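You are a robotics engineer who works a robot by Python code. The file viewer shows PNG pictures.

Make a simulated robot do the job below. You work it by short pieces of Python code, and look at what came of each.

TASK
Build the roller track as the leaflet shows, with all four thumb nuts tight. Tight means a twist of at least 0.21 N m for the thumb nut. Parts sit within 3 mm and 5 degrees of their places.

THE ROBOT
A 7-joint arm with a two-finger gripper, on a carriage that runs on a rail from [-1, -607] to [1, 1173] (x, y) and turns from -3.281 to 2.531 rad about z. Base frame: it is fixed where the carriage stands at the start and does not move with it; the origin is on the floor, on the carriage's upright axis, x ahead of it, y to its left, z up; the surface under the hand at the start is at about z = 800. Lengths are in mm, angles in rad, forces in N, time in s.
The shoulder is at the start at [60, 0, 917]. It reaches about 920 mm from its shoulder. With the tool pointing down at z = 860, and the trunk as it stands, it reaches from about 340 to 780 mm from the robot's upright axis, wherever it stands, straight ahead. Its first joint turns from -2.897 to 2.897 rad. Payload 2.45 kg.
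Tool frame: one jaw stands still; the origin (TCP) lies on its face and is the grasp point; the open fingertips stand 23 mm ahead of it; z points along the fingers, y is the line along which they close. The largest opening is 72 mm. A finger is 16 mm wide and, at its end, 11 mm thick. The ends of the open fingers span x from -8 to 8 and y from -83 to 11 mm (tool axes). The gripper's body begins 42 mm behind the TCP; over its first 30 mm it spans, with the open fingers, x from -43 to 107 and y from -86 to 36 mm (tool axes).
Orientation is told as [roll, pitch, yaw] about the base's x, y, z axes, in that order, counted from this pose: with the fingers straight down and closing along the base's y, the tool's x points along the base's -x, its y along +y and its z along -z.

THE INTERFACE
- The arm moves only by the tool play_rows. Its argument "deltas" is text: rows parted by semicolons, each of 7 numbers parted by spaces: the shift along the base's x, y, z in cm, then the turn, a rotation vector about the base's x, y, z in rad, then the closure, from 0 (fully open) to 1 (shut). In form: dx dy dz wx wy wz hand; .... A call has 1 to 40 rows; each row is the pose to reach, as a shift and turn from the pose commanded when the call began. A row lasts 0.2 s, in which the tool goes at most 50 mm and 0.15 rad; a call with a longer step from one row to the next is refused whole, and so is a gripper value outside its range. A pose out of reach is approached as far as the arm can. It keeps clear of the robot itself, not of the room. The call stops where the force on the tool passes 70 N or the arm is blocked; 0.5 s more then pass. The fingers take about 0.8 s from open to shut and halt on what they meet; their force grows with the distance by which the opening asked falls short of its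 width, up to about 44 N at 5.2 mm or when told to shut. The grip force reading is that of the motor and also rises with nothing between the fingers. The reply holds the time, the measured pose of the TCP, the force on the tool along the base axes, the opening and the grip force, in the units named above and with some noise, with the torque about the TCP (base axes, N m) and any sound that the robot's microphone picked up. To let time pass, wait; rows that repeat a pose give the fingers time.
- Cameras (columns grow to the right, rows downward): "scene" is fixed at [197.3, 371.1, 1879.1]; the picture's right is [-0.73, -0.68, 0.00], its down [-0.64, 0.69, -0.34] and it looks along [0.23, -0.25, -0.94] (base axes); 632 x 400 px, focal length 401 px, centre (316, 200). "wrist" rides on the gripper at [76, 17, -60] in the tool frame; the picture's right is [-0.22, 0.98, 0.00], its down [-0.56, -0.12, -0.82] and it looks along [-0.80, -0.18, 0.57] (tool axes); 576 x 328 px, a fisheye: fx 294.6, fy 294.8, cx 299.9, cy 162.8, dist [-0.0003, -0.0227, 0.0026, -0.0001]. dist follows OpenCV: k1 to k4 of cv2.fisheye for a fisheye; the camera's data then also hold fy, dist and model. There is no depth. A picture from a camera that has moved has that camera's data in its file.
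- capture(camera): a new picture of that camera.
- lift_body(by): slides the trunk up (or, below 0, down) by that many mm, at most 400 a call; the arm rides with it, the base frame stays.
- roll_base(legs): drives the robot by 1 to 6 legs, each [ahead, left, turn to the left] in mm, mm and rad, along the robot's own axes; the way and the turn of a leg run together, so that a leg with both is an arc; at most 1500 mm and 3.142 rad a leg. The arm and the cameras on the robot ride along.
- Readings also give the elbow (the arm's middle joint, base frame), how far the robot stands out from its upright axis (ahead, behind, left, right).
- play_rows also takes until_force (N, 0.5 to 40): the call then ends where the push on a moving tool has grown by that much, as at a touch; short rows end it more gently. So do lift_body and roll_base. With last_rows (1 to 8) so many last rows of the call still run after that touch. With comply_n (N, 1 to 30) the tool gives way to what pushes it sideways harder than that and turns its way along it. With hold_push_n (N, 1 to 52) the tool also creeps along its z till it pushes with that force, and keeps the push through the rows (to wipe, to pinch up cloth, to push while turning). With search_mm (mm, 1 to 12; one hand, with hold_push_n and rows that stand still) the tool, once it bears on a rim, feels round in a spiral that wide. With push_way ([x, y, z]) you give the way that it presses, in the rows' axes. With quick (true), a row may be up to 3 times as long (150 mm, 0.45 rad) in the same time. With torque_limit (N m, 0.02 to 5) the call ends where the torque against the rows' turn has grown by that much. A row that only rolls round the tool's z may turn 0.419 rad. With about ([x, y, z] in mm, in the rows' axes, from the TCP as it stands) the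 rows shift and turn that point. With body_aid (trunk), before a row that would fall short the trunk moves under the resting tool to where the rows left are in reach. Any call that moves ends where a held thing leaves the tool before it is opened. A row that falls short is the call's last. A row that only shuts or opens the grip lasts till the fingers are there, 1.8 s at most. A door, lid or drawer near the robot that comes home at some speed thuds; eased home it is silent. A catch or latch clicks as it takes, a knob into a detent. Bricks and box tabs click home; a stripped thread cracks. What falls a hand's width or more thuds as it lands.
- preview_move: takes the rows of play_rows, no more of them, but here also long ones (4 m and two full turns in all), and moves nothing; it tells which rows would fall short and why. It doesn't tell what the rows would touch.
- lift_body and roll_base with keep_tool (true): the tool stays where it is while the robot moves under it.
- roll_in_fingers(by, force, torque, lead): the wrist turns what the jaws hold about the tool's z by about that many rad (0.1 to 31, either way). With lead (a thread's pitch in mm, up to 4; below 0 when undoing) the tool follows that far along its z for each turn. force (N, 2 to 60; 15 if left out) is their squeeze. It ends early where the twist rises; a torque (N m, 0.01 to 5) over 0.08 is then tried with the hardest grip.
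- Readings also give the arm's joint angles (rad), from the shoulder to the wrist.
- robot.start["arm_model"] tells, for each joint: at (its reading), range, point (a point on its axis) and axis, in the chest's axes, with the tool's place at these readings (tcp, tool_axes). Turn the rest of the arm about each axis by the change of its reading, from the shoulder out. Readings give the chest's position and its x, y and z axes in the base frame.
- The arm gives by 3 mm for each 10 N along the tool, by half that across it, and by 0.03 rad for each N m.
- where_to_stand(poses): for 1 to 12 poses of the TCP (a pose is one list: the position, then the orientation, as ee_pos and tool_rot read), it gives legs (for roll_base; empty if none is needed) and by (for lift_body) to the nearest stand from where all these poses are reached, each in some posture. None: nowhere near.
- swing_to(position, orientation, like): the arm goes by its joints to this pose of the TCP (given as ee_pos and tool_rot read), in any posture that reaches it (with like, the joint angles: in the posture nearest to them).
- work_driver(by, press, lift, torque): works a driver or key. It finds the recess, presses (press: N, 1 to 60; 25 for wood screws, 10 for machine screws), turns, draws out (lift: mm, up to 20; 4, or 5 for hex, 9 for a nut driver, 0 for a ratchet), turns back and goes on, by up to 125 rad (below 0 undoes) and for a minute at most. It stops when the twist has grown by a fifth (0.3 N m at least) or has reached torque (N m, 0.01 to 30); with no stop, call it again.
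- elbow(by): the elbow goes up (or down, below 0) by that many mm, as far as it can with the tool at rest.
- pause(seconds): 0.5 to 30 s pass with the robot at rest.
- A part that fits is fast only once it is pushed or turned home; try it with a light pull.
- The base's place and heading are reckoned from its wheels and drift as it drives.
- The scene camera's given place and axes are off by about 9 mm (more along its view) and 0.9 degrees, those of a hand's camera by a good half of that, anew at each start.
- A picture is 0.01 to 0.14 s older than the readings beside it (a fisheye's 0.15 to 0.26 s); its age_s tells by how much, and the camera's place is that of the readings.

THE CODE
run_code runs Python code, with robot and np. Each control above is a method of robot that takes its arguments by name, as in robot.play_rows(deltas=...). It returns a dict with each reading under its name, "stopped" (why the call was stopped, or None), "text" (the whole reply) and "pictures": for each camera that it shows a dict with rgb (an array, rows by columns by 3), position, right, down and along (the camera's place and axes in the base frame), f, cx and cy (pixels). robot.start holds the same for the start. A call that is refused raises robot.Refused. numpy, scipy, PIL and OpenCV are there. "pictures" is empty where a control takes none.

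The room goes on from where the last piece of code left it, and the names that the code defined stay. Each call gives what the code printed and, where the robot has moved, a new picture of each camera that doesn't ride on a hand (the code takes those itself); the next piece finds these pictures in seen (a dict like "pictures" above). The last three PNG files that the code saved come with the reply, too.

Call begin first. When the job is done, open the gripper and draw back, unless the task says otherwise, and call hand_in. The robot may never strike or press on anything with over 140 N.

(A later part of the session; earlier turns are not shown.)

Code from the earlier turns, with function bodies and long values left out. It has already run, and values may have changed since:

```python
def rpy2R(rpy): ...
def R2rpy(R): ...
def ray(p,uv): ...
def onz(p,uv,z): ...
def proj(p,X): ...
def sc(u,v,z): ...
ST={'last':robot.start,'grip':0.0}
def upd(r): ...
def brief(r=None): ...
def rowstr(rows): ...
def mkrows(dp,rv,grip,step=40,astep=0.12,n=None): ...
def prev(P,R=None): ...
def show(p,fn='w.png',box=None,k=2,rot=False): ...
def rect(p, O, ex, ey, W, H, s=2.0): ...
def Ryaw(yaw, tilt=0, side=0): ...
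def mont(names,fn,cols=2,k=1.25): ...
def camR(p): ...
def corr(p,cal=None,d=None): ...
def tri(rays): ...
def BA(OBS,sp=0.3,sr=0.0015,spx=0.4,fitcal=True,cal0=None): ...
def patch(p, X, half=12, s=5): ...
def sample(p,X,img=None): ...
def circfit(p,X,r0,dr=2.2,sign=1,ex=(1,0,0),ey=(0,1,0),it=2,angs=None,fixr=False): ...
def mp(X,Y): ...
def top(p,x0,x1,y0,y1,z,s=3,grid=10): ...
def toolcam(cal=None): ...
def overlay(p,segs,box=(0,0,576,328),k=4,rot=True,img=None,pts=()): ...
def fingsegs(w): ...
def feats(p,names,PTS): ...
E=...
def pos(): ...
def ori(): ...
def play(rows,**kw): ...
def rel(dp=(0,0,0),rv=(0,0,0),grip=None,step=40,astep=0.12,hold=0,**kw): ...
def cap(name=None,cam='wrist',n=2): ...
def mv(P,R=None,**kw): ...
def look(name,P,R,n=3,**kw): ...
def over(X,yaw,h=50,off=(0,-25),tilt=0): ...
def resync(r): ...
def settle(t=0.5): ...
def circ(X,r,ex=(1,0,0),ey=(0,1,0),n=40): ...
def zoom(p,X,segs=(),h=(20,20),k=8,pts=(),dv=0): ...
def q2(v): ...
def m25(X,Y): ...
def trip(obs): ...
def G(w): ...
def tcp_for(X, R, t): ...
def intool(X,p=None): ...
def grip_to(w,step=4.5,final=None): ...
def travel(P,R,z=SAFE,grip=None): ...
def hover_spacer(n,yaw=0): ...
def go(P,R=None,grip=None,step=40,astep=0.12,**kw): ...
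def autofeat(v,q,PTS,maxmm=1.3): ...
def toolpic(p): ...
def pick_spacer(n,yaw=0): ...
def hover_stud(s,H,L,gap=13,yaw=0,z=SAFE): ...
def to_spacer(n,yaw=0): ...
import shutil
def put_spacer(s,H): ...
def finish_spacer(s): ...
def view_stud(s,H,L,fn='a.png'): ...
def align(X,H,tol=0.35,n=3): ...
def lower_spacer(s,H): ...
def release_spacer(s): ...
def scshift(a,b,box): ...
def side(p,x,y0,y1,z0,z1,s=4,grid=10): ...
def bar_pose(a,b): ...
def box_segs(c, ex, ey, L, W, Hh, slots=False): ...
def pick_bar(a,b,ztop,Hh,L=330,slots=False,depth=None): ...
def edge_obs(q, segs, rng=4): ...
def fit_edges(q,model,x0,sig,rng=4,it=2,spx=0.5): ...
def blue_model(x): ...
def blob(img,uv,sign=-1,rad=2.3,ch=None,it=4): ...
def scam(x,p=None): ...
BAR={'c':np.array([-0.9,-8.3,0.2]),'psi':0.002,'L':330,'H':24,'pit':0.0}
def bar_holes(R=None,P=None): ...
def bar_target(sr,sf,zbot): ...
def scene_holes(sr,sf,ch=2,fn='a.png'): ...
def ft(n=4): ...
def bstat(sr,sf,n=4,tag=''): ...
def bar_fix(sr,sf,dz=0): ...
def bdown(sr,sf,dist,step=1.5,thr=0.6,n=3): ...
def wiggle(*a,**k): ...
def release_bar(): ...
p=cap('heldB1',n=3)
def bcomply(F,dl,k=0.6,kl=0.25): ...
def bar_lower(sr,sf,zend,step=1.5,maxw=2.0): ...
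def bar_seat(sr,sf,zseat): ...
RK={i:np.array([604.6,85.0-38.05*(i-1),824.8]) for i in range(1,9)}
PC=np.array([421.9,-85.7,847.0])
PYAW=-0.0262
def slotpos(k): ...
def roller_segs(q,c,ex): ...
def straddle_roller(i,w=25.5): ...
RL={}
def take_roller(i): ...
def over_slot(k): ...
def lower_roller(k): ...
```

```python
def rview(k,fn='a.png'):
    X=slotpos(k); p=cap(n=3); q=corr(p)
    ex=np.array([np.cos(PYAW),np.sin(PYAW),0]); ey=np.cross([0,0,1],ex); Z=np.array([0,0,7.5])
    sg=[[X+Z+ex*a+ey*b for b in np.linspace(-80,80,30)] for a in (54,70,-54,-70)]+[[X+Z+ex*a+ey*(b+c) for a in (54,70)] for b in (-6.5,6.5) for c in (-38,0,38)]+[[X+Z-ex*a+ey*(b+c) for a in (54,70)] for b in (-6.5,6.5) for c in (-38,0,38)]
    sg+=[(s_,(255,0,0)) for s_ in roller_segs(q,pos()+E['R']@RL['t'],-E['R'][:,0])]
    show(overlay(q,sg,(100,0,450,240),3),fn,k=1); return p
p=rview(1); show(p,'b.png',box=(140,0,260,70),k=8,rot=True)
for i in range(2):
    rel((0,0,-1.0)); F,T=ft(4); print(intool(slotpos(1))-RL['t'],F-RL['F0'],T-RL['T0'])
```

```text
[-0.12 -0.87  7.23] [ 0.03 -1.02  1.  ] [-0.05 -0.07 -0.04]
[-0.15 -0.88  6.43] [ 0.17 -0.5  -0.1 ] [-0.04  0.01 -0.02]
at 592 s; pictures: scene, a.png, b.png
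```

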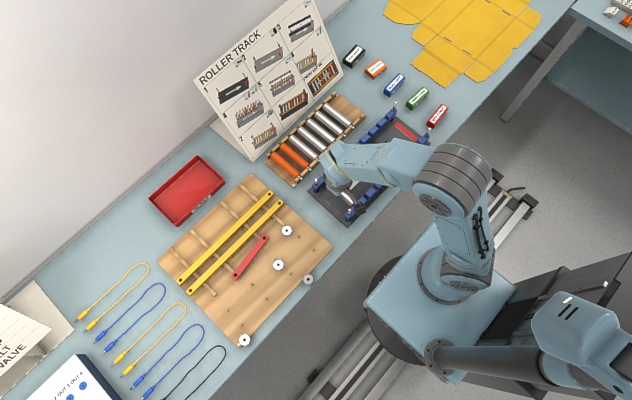

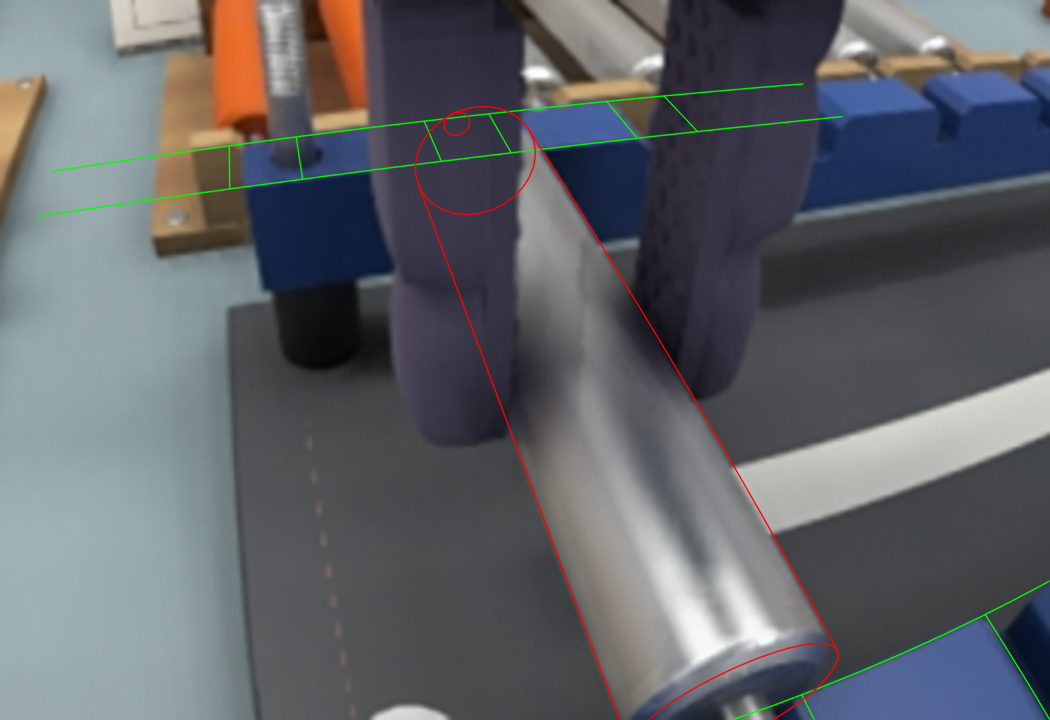

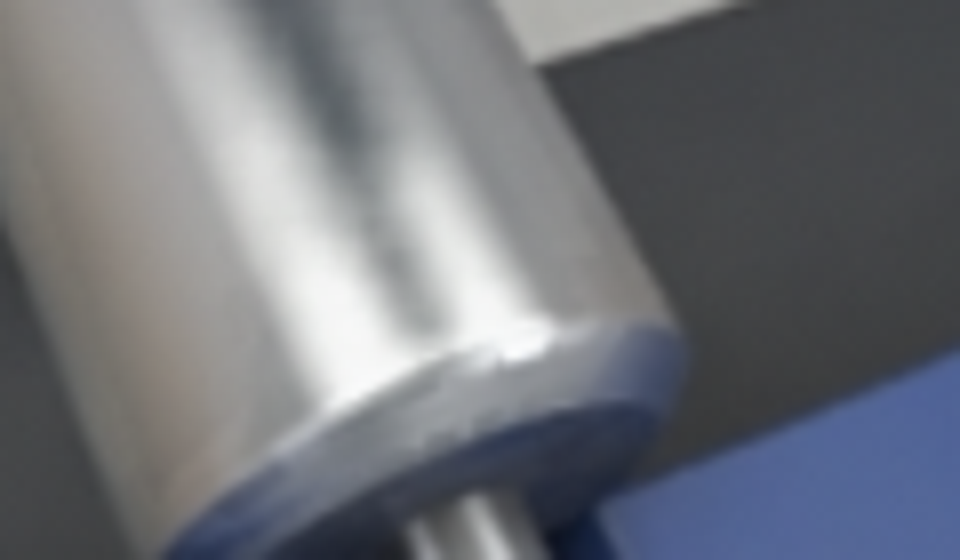

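```python
def lower_roller(k):
    X=slotpos(k)
    e=intool(X)-RL['t']; d=e[2]; e[2]=0
    if d>10:
        r=rel(E['R']@e+[0,0,-(d-9.5)],step=3,until_force=4); settle()
        if r['stopped']: brief(); print(intool(X)-RL['t']); raise RuntimeError('early touch')
    corrv=np.zeros(3)
    for i in range(12):
        rel(corrv+[0,0,-1.5]); F,T=ft(2); F-=RL['F0']; T-=RL['T0']; left=intool(X)-RL['t']
        print('  left',left,'F',F,'T',T)
        corrv=np.array([np.clip(F[0]*0.3,-.6,.6)*(abs(F[0])>0.7),np.clip(F[1]*0.4,-.8,.8)*(abs(F[1])>0.5),0])
        if F[2]>1.5 and left[2]<1.5: return
        if F[2]>5: raise RuntimeError('early touch')
        if left[2]<-3: raise RuntimeError('no seat')
rel((0,-0.8,0)); settle(); lower_roller(1); p=rview(1)
```

```text
left [-0.06 -0.4   5.07] F [ 0.04 -0.14  0.13] T [-0.04 -0.04  0.  ]
  left [-0.37 -0.52  3.78] F [-0.13  1.19  0.23] T [ 0.02  0.   -0.07]
  left [-0.42 -0.92  2.1 ] F [0.01 0.4  1.11] T [-0.04 -0.01 -0.02]
  left [-0.45 -0.91  0.97] F [-0.21  0.09  3.46] T [-0.06  0.01 -0.01]
at 599 s; pictures: scene, a.png
```

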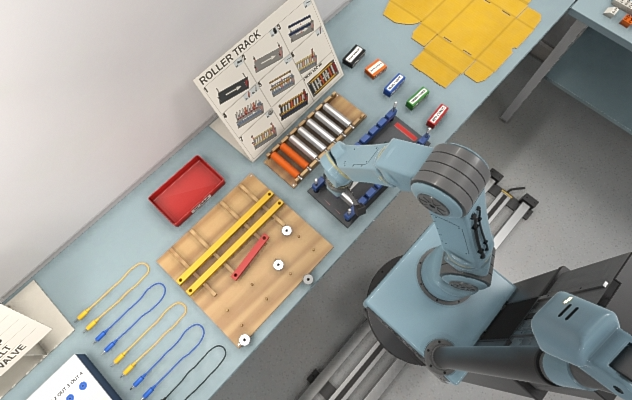

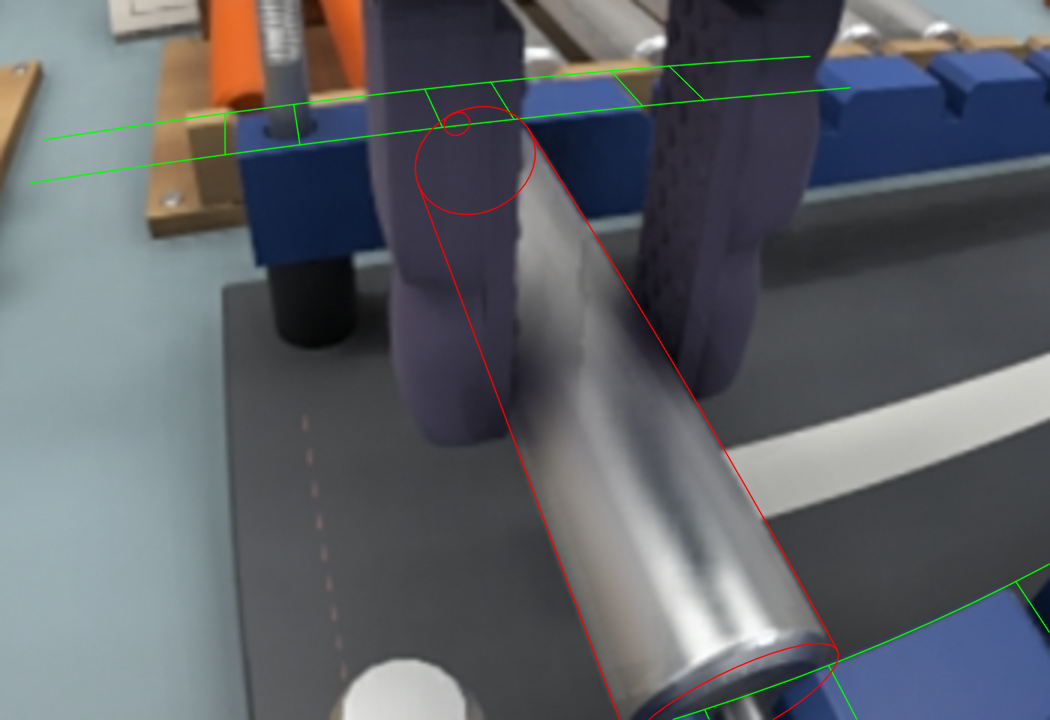

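```python
def release_roller(k,w=27):
    rel((0,0,0.7)); grip_to(w,30); rel((0,1.3,0)); r=rel((0,0,22),step=5,until_force=4)
    if r['stopped']: brief(); raise RuntimeError('snag')
    rel((0,0,15)); settle(); p=cap('done%d'%k); show(p,'c.png',rot=True,k=2)
release_roller(1)
PC=np.array([422.2,-85.4,847.6])
for i in RK: RK[i][2]=824.3
def take_roller(i):
    X=RK[i]; t=intool(X)
    grip_to(16,4); grip_to(0,16); r=ST['last']; print('w',r['gripper_width'],'gf',r['grip_force'],r['mean force'])
    assert 18<r['gripper_width']<24
    t[1]=-r['gripper_width']/2-0.1; RL['t']=t
    r=rel((0,np.clip(r['mean force'][1]*0.2,-1,1),20),step=5,until_force=10)
    if r['stopped']: brief(); raise RuntimeError('stuck')
    settle(); print('weight',ST['last']['mean force'],ST['last']['torque'])
straddle_roller(7,28); take_roller(7); over_slot(2); lower_roller(2); rview(2); release_roller(2)
```

```text
aligned [  0.07 -11.89  41.82] [  0.  -12.4   0. ]
roller in tool [  0.56 -11.69  18.57] [-0.21, 0.05, 0.19]
w 20.2 gf 41.1 [0.17, -0.89, -0.16]
weight [-0.31, 0.05, -0.78] [0.03, 0.02, -0.01]
aligned [  0.66 -10.58  41.88] [  0.56 -10.2   18.57]
  left [-0.01 -0.38  7.91] F [-0.16  0.25  0.15] T [0.   0.   0.03]
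  left [ 0.26 -0.51  6.22] F [ 0.05  0.07 -0.01] T [0.04 0.02 0.03]
  left [-0.08 -0.71  4.63] F [ 0.2  -0.38  0.31] T [-0.01 -0.02 -0.01]
  left [ 0.01 -0.63  3.09] F [ 0.04 -0.47  0.06] T [0.01 0.01 0.02]
  left [ 0.08 -0.45  1.5 ] F [-0.34 -0.2   0.31] T [-0.01 -0.01  0.01]
  left [ 0.21 -0.59  0.21] F [0.09 0.18 2.46] T [-0.01 -0.04  0.  ]
at 637 s; pictures: scene, b.png, a.png, c.png
```

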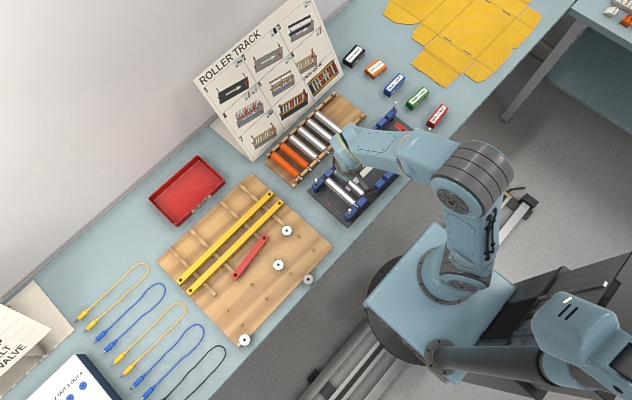

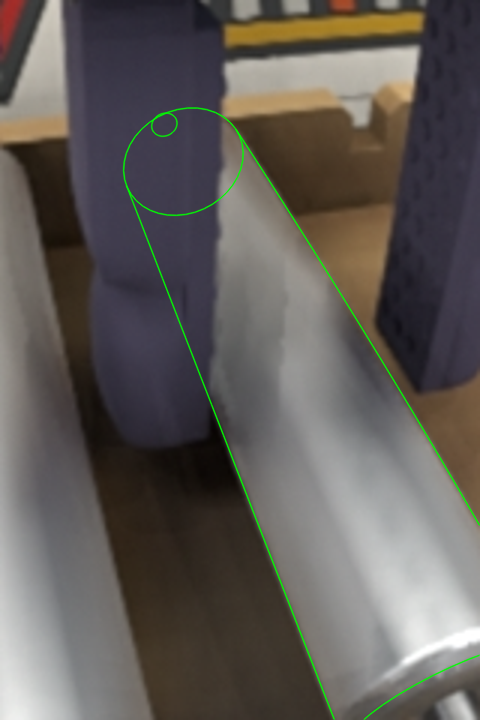

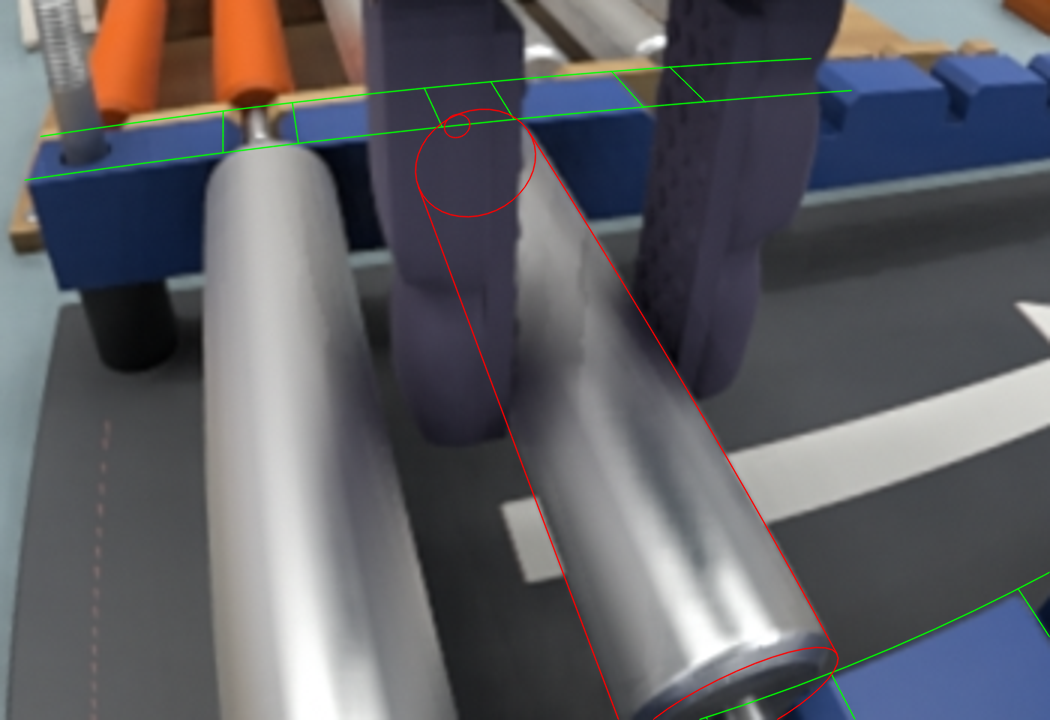

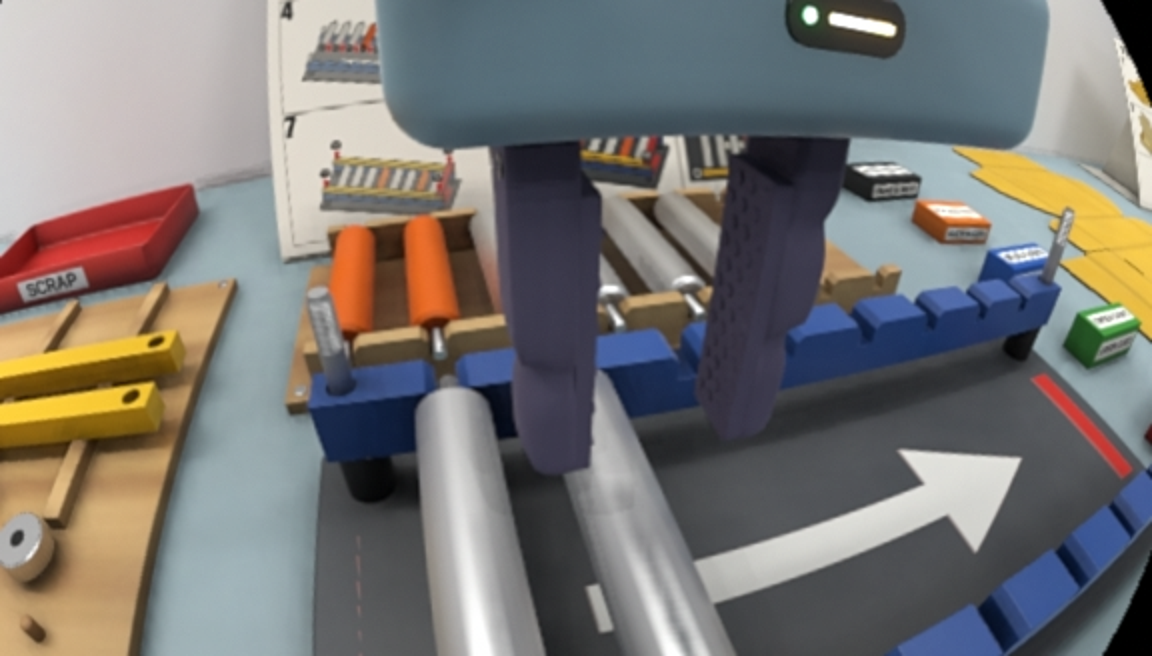

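```python
PC=np.array([422.2,-85.3,847.9])
straddle_roller(6,28); take_roller(6); over_slot(3); lower_roller(3); release_roller(3)
straddle_roller(1,25.3)
```

```text
aligned [ -0.01 -12.35  42.76] [  0.  -12.4   0. ]
roller in tool [ -0.19 -11.91  17.26] [0.0, -0.17, -0.28]
w 20.4 gf 42.4 [0.06, -0.88, -0.22]
weight [-0.24, -0.31, -0.38] [0.03, 0.02, -0.04]
aligned [ -0.27 -10.29  40.17] [ -0.19 -10.3   17.26]
  left [0.17 0.52 8.22] F [-0.29  0.22  0.15] T [0.02 0.   0.  ]
  left [0.5  0.52 6.79] F [ 0.01 -0.17 -0.16] T [-0.01  0.01  0.  ]
  left [0.59 0.88 5.29] F [-0.21 -0.03  0.28] T [-0.03  0.03  0.04]
  left [0.58 1.04 3.81] F [-0.07  0.03  0.19] T [-0.02 -0.01  0.  ]
  left [0.81 1.24 2.14] F [-0.2   0.2  -0.06] T [-0.01  0.    0.01]
  left [0.93 1.12 0.52] F [-0.29  0.27  0.25] T [-0.01 -0.01  0.04]
  left [ 1.06  0.89 -0.72] F [0.04 0.23 3.07] T [-0.04 -0.14  0.  ]
aligned [  0.22 -12.68  42.53] [  0.  -12.4   0. ]
roller in tool [  0.59 -12.31  17.7 ] [0.3, 0.26, -0.09]
at 676 s; pictures: scene, c.png, a.png, b.png
```

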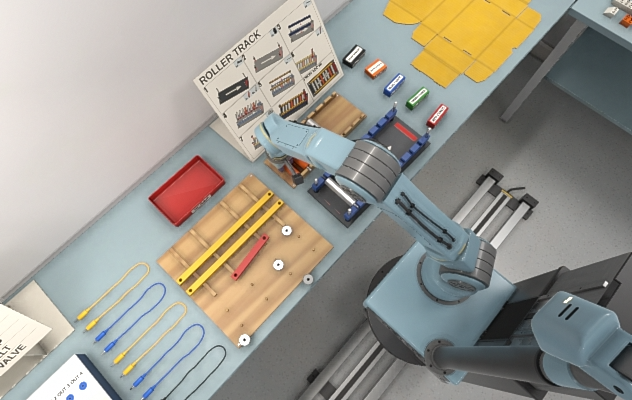

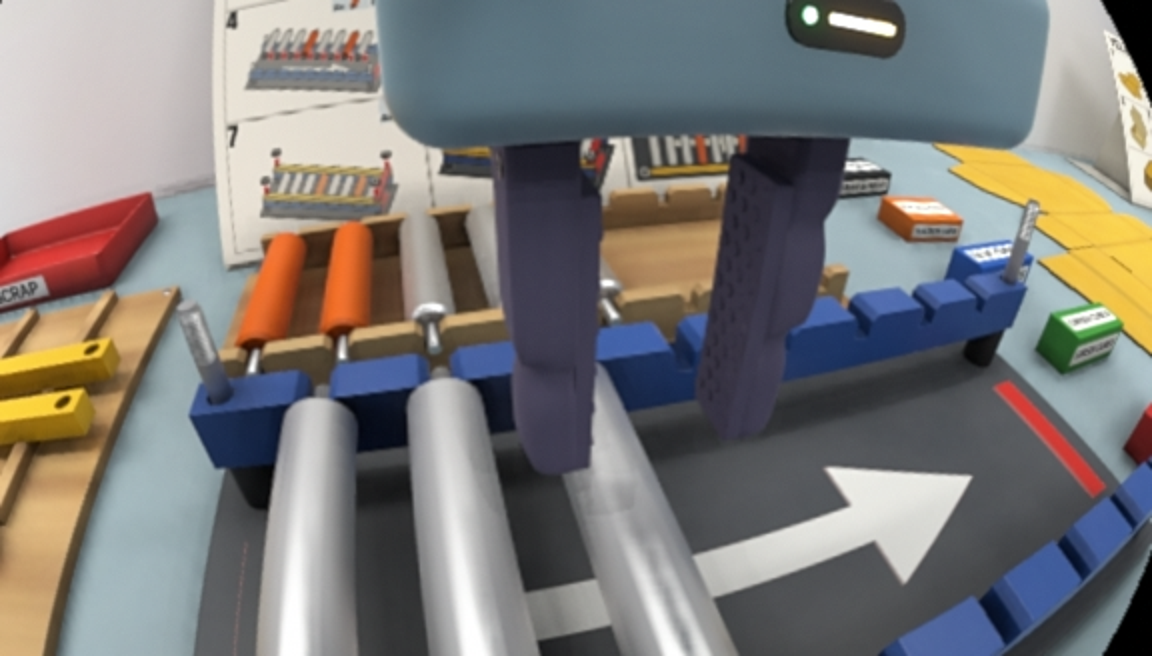

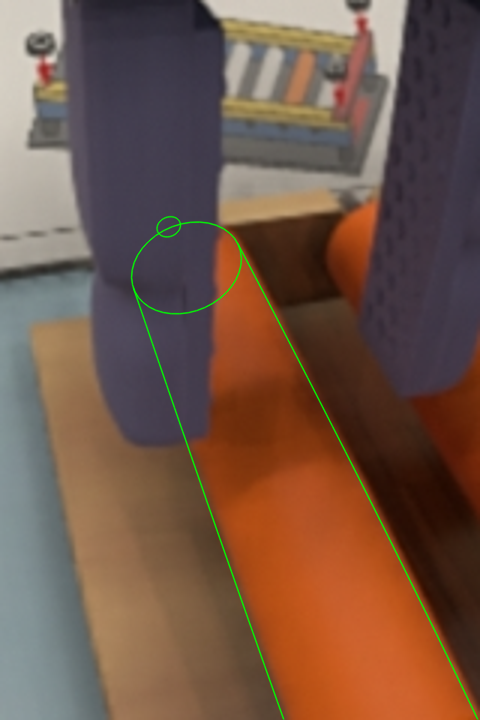

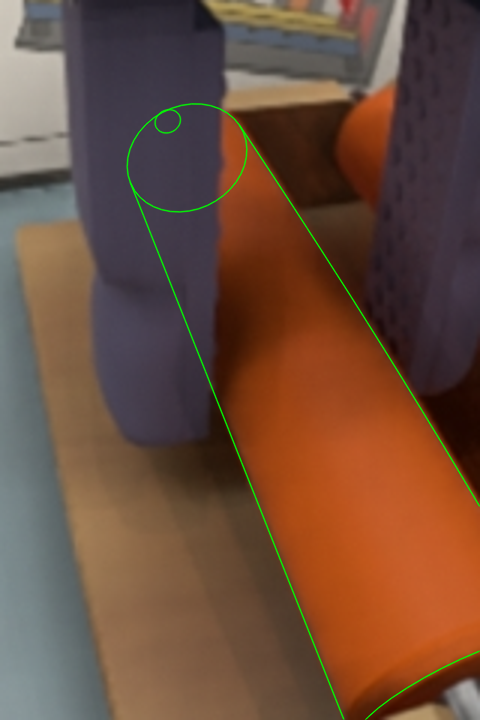

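```python
take_roller(1); over_slot(4); lower_roller(4); release_roller(4)
for i,k in ((5,5),(4,6)):
    straddle_roller(i,28); take_roller(i); over_slot(k); lower_roller(k); release_roller(k)
```

```text
w 20.5 gf 40.6 [-0.56, -3.93, 0.02]
weight [0.32, -0.07, -0.65] [-0.02, -0.02, 0.01]
aligned [  0.47 -10.45  40.1 ] [  0.59 -10.35  17.7 ]
  left [ 0.49 -0.37  8.59] F [0.24 0.17 0.09] T [-0.02 -0.01 -0.05]
  left [ 0.55 -0.26  6.91] F [ 0.26  0.06 -0.07] T [-0.01 -0.01 -0.04]
  left [ 0.36 -0.64  5.01] F [ 0.04  0.26 -0.05] T [-0.02  0.02 -0.02]
  left [ 0.39 -0.38  3.93] F [ 0.58 -0.19 -0.07] T [-0.04 -0.    0.01]
  left [ 0.11 -0.49  2.68] F [0.01 0.15 0.17] T [-0.01 -0.01 -0.01]
  left [ 0.25 -0.48  1.39] F [-0.15  0.53 -0.25] T [ 0.01 -0.01 -0.03]
  left [ 0.14 -0.41 -0.07] F [ 0.29 -1.79  1.23] T [-0.06  0.01  0.  ]
  left [ 0.11  0.22 -1.05] F [-1.68  1.55  6.68] T [-0.07  0.03 -0.03]
aligned [  0.06 -12.3   42.97] [  0.  -12.4   0. ]
roller in tool [ -0.06 -12.5   17.67] [-0.1, -0.01, -0.24]
w 20.4 gf 41.3 [-0.46, -4.65, -0.14]
weight [0.0, -0.03, -0.63] [0.01, 0.0, 0.0]
aligned [  0.09 -10.68  40.43] [ -0.06 -10.3   17.67]
  left [-0.11  0.1   7.62] F [ 0.01 -0.34  0.01] T [-0.01  0.02  0.01]
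  left [-0.35  0.17  5.99] F [-0.31 -0.21  0.05] T [ 0.01 -0.01  0.04]
  left [-0.76  0.19  4.66] F [-0.16 -0.48  0.12] T [-0.02 -0.01  0.01]
  left [-0.89 -0.29  3.11] F [-0.01 -0.99 -0.08] T [-0.03 -0.02 -0.01]
  left [-0.86  0.16  1.43] F [ 0.07 -0.38  0.18] T [-0. -0.  0.]
  left [-0.84  0.07  0.3 ] F [-0.   -0.09  0.09] T [-0.01  0.    0.02]
  left [-0.77  0.03 -0.56] F [-0.59 -0.21  5.29] T [-0.07  0.01  0.03]
aligned [ -0.24 -12.35  41.75] [  0.  -12.4   0. ]
roller in tool [ -0.54 -11.88  17.93] [0.57, 0.26, 0.32]
w 20.2 gf 41.2 [0.01, -3.86, 0.27]
weight [-0.11, -0.02, -0.67] [-0.01, -0.01, -0.04]
aligned [ -0.85 -10.11  41.11] [ -0.54 -10.2   17.93]
  left [ 0.09 -0.01  8.19] F [ 0.01 -0.27  0.06] T [ 0.01 -0.01 -0.03]
  left [ 0.05 -0.24  6.75] F [-0.36 -0.15  0.15] T [ 0.01 -0.02 -0.01]
  left [-0.16 -0.19  5.26] F [-0.39 -0.42 -0.03] T [-0.03 -0.02 -0.06]
  left [-0.4  -0.27  3.53] F [-0.43 -0.02  0.28] T [-0.01 -0.03 -0.01]
  left [-0.07 -0.39  2.21] F [-0.26 -0.22  0.15] T [-0.01 -0.01 -0.04]
  left [ 0.08 -0.33  1.01] F [-0.06  0.   -0.05] T [-0.03 -0.02 -0.04]
  left [ 0.18 -0.3   0.19] F [-0.5   0.14  3.58] T [-0.04  0.05 -0.01]
at 770 s; pictures: scene, b.png, a.png, c.png
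```

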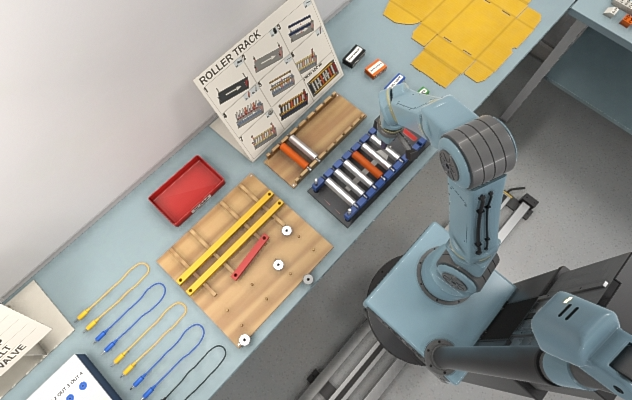

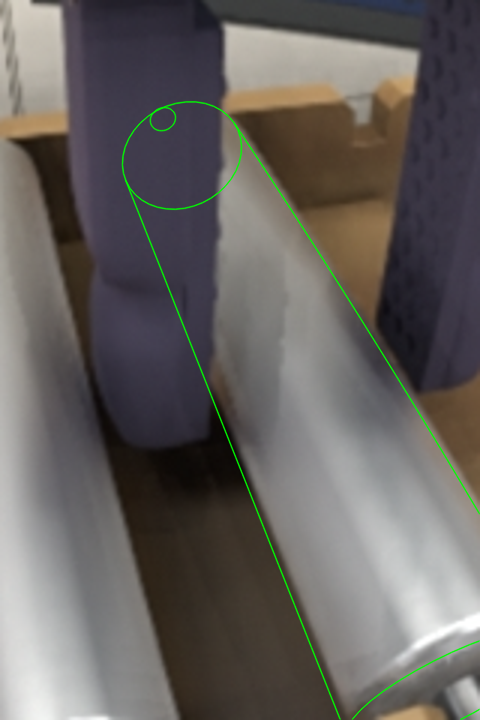

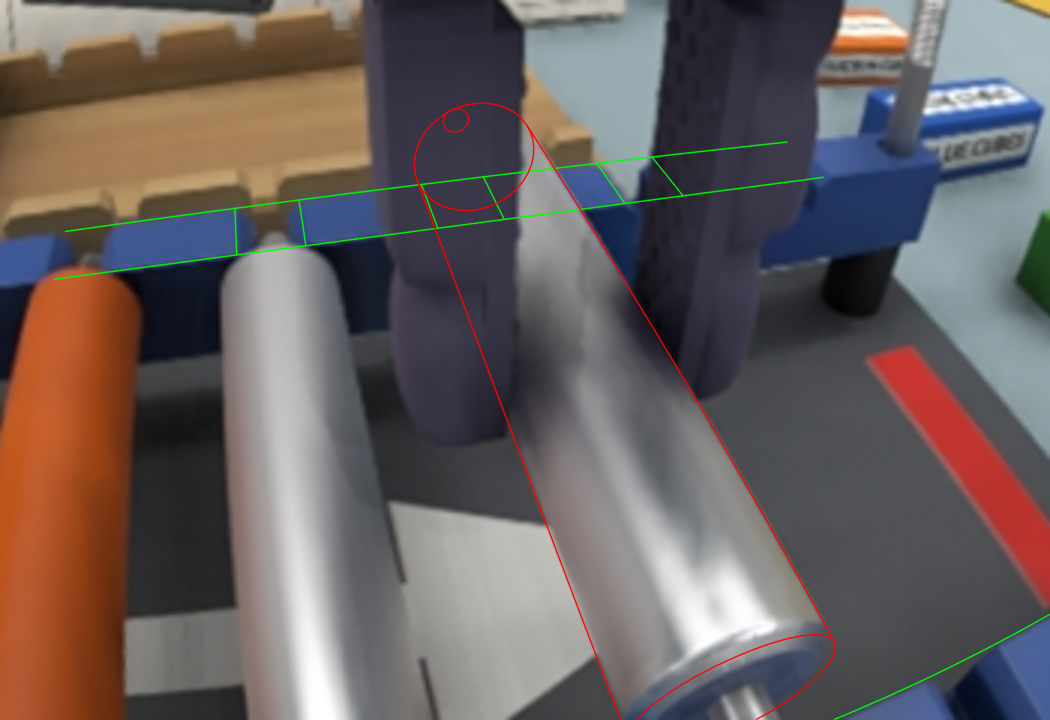

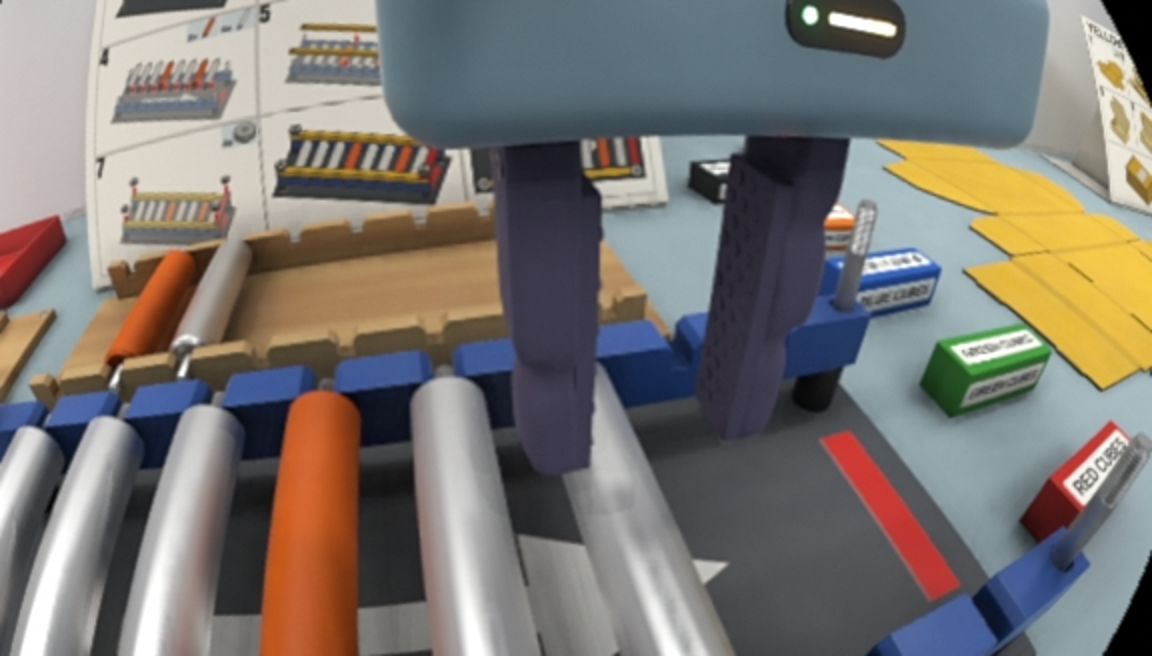

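```python
straddle_roller(2,25.3); take_roller(2); over_slot(7); lower_roller(7); release_roller(7)
straddle_roller(3,28); take_roller(3); over_slot(8); lower_roller(8); release_roller(8)
mv([pos()[0],pos()[1],960]); 
look('v0',[400,-130,965],Ryaw(-1.57,0.3)); look('v1',[400,10,965],Ryaw(-1.57,0.3))
show(np.vstack([top(q2(v),335,505,-275,105,848,3.5) for v in ('v0','v1')]),'a.png',k=1)
mont(['v0','v1'],'b.png')
```

```text
aligned [  0.24 -12.63  40.86] [  0.  -12.4   0. ]
roller in tool [  0.23 -12.67  18.38] [-0.05, 0.4, -0.23]
w 20.5 gf 41.3 [0.98, -5.31, -0.3]
weight [0.06, -0.03, -0.62] [0.04, -0.01, 0.02]
aligned [  0.56 -10.17  41.34] [  0.23 -10.35  18.38]
  left [-0.06  0.44  8.14] F [-0.46  0.21 -0.1 ] T [0.01 0.02 0.01]
  left [-0.41  0.34  6.82] F [-0.4   0.01  0.07] T [0.   0.01 0.02]
  left [-0.38  0.54  5.12] F [-0.52  0.47  0.25] T [-0.01  0.02  0.03]
  left [-0.44  0.58  3.88] F [0.06 0.55 0.11] T [ 0.01 -0.   -0.03]
  left [-0.32  0.32  2.42] F [-0.52  0.25 -0.15] T [0.01 0.02 0.  ]
  left [-0.19  0.27  0.84] F [-0.08  0.34  0.03] T [0.04 0.04 0.01]
  left [-0.07  0.24 -0.27] F [-0.45  0.24  2.98] T [-0.06 -0.01  0.01]
aligned [  0.08 -12.03  41.25] [  0.  -12.4   0. ]
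roller in tool [  0.07 -12.13  18.64] [0.12, -0.05, -0.05]
w 20.5 gf 40.7 [-0.1, -3.44, -0.2]
weight [0.57, 0.13, -0.31] [0.02, -0.01, 0.02]
aligned [  0.17 -10.1   42.  ] [  0.07 -10.35  18.64]
  left [ 0.37 -0.18  7.57] F [ 0.17 -0.08 -0.23] T [ 0.03 -0.01  0.  ]
  left [ 0.5 -0.3  6.2] F [-0.01  0.11  0.59] T [ 0.01  0.   -0.01]
  left [ 0.62 -0.35  4.68] F [ 0.54 -0.93  0.77] T [-0.01 -0.05 -0.06]
  left [ 0.31 -0.29  3.62] F [ 0.12 -0.25  0.2 ] T [0.   0.01 0.  ]
  left [ 0.32 -0.34  1.93] F [-0.01  0.4   0.23] T [ 0.04 -0.03 -0.03]
  left [ 0.25 -0.3   0.52] F [ 0.53 -0.08  2.93] T [0.   0.16 0.01]
at 844 s; pictures: scene, c.png, a.png, b.png
```

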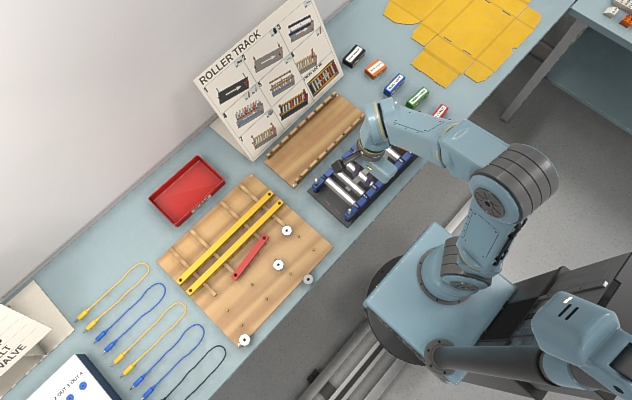

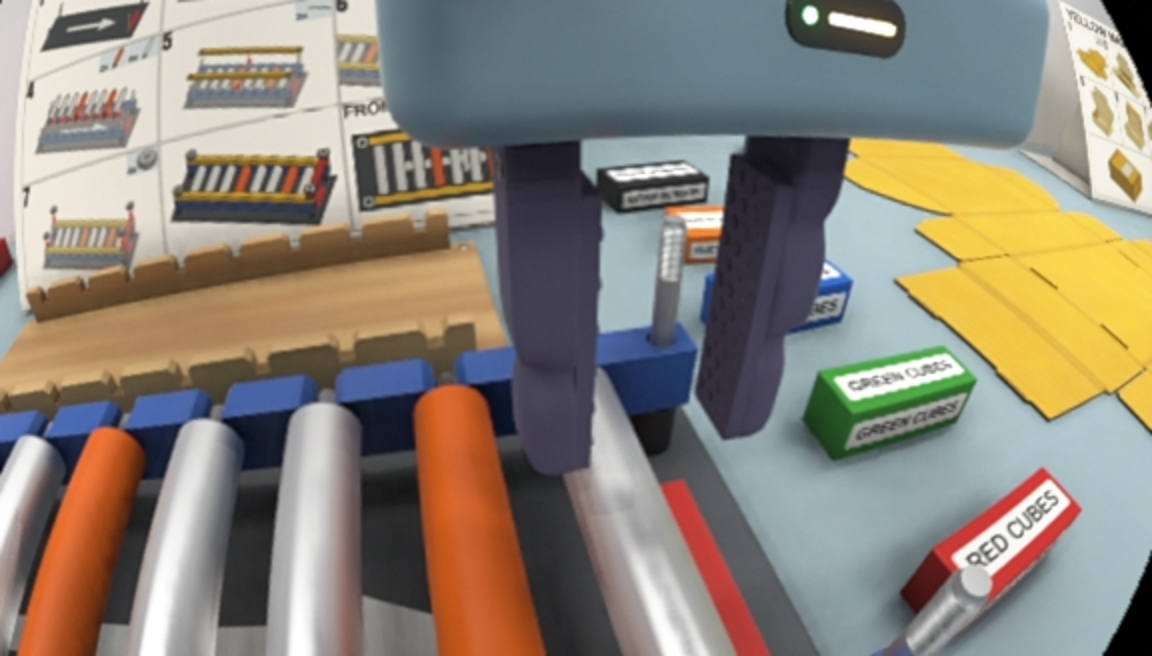

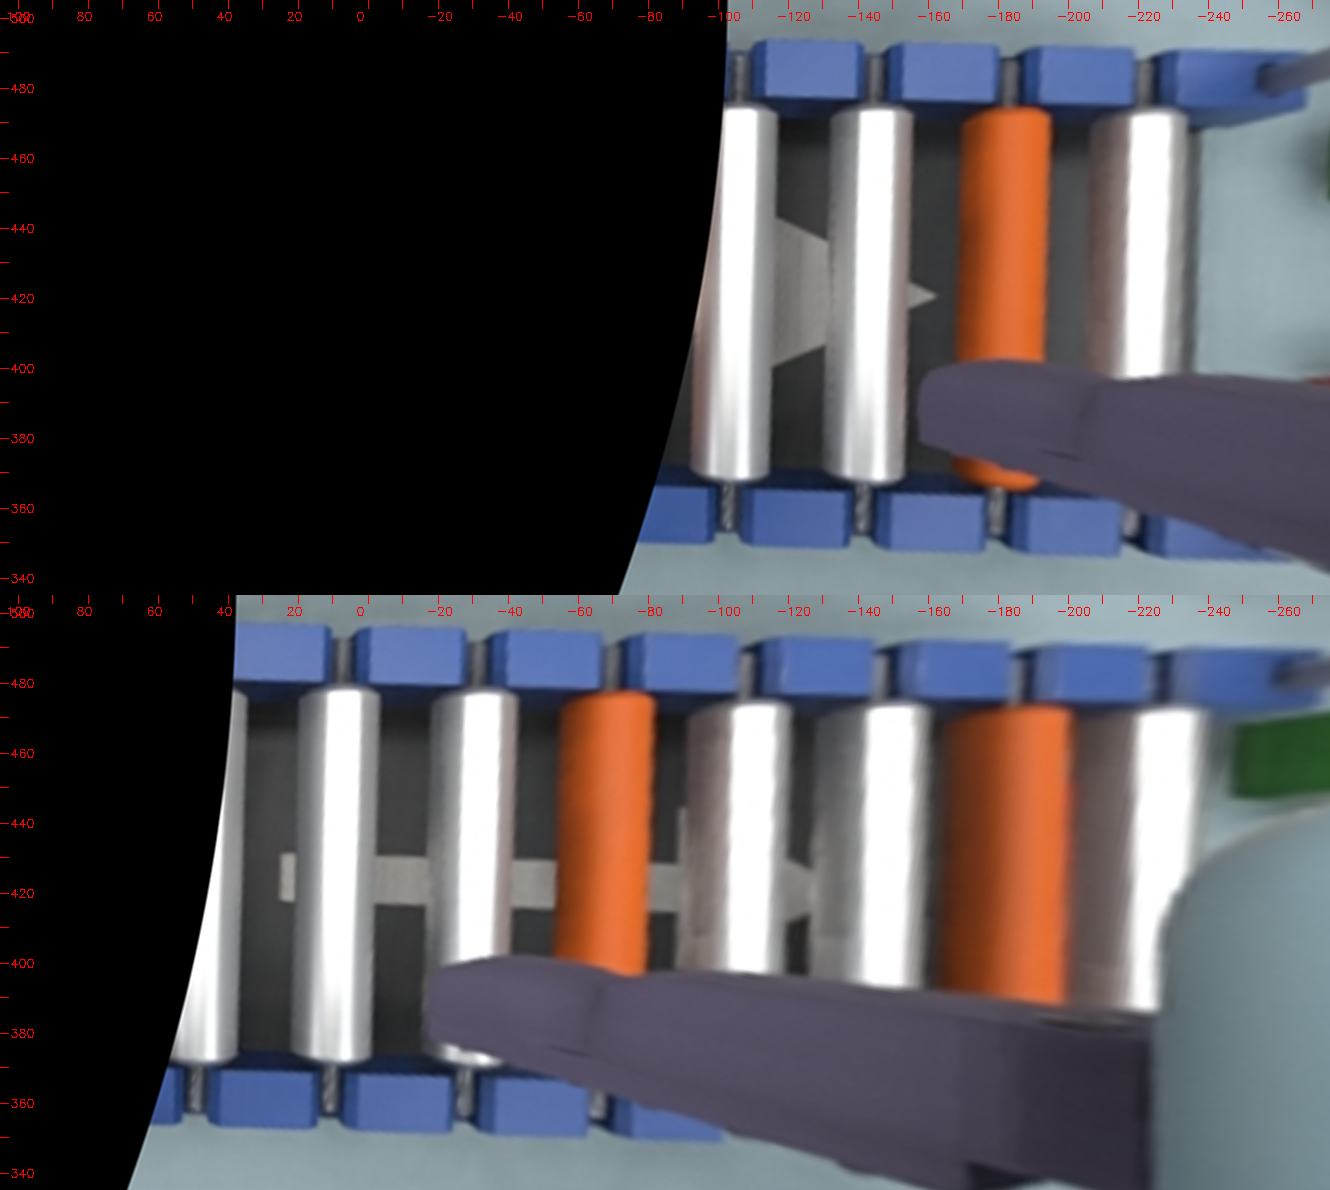

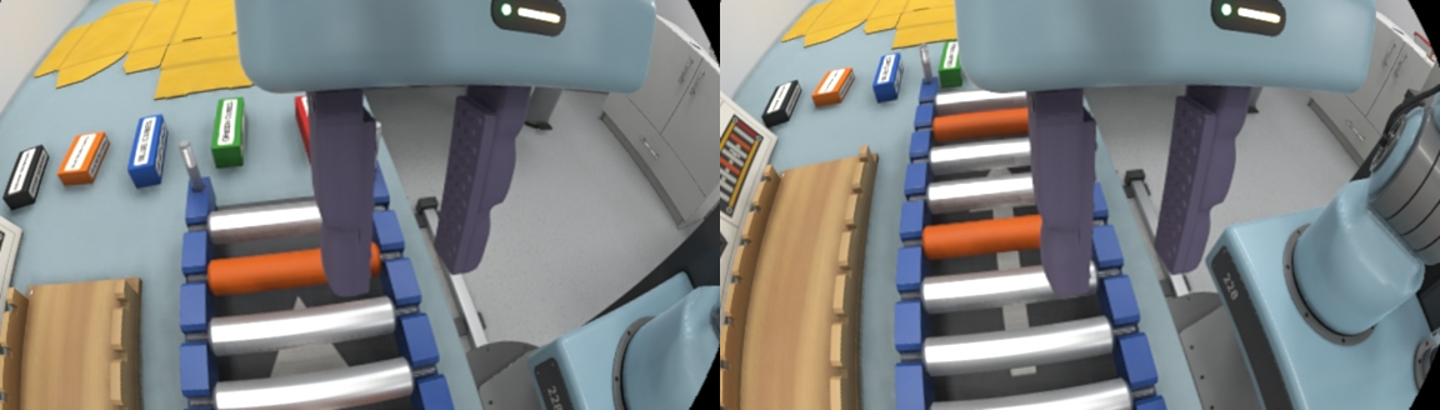

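```python
def fetch_bar(a,b,ztop,Hh,L,depth):
    c=pick_bar(a,b,ztop,Hh,L=L,depth=depth); shutil.copy('a.png','b.png')
    e=intool(c)[1]+8.8
    if abs(e)>0.5: rel(E['R']@np.array([0,e,0])); settle()
    t=intool(c); grip_to(11); grip_to(0,11); r=ST['last']; print('w',r['gripper_width'],r['grip_force'],r['mean force'],t)
    assert 13<r['gripper_width']<20
    rel((0,0,14),step=4); F,T=ft(3); print('weight',F,T)
    BAR.update(c=np.array([t[0],-r['gripper_width']/2-0.4,t[2]+0.4]),psi=0.002,pit=0.0,L=L,H=Hh); print(BAR['c'])
fetch_bar('Y1a','Y1b',829.3,14,330,13)
P,R=bar_target('A','C',903); P=P+[0,-0.6,0]
mv([pos()[0],pos()[1],960],step=25); mv([500,250,960],step=30); mv([P[0],P[1],960],R,step=30); mv(P,R,step=12); settle(1)
BAR['F0'],BAR['T0']=ft(8); print(BAR['F0'],BAR['T0'])
bstat('A','C'); scene_holes('A','C',ch=0)
```

```text
aligned [ 0.09 -9.44 27.88] [ 0.  -9.5  0. ]
t 851.0 pos [583.6, 348.7, 839.3] rot [-0.002, -0.003, -1.577] F [0.4, -0.3, -0.6] T [0.0, 0.02, 0.02] w 22.3 gf 0.1 stop None
   > joints allow a turn about the tool's z of: [2.793, -5.236]
[-0.37 -9.55  9.81]
w 15.0 43.1 [-0.36, -0.31, 0.48] [-0.59 -9.11  9.7 ]
weight [ 0.31 -0.12 -0.86] [ 0.02 -0.01 -0.01]
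[-0.59 -7.9  10.1 ]
[ 0.02 -0.16 -0.88] [ 0.01 -0.01  0.  ]
 zbot r/f 903.1 902.1 err r [ 0.83 -0.19] f [ 1.04 -1.  ] F [-0.06  0.04  0.14] Fz r-f -0.06 Flat r-f -0.06 rot [   -0.     3. -1593.]
A hole-stud by pose [ 0.83 -0.19] by scene [ 0.28 -1.17] amp -140 rms 13.0 z 917.1
C hole-stud by pose [ 1.04 -1.  ] by scene [5.72 1.42] amp -35718 rms 12.9 z 916.1
at 871 s; pictures: scene, b.png, a.png
```

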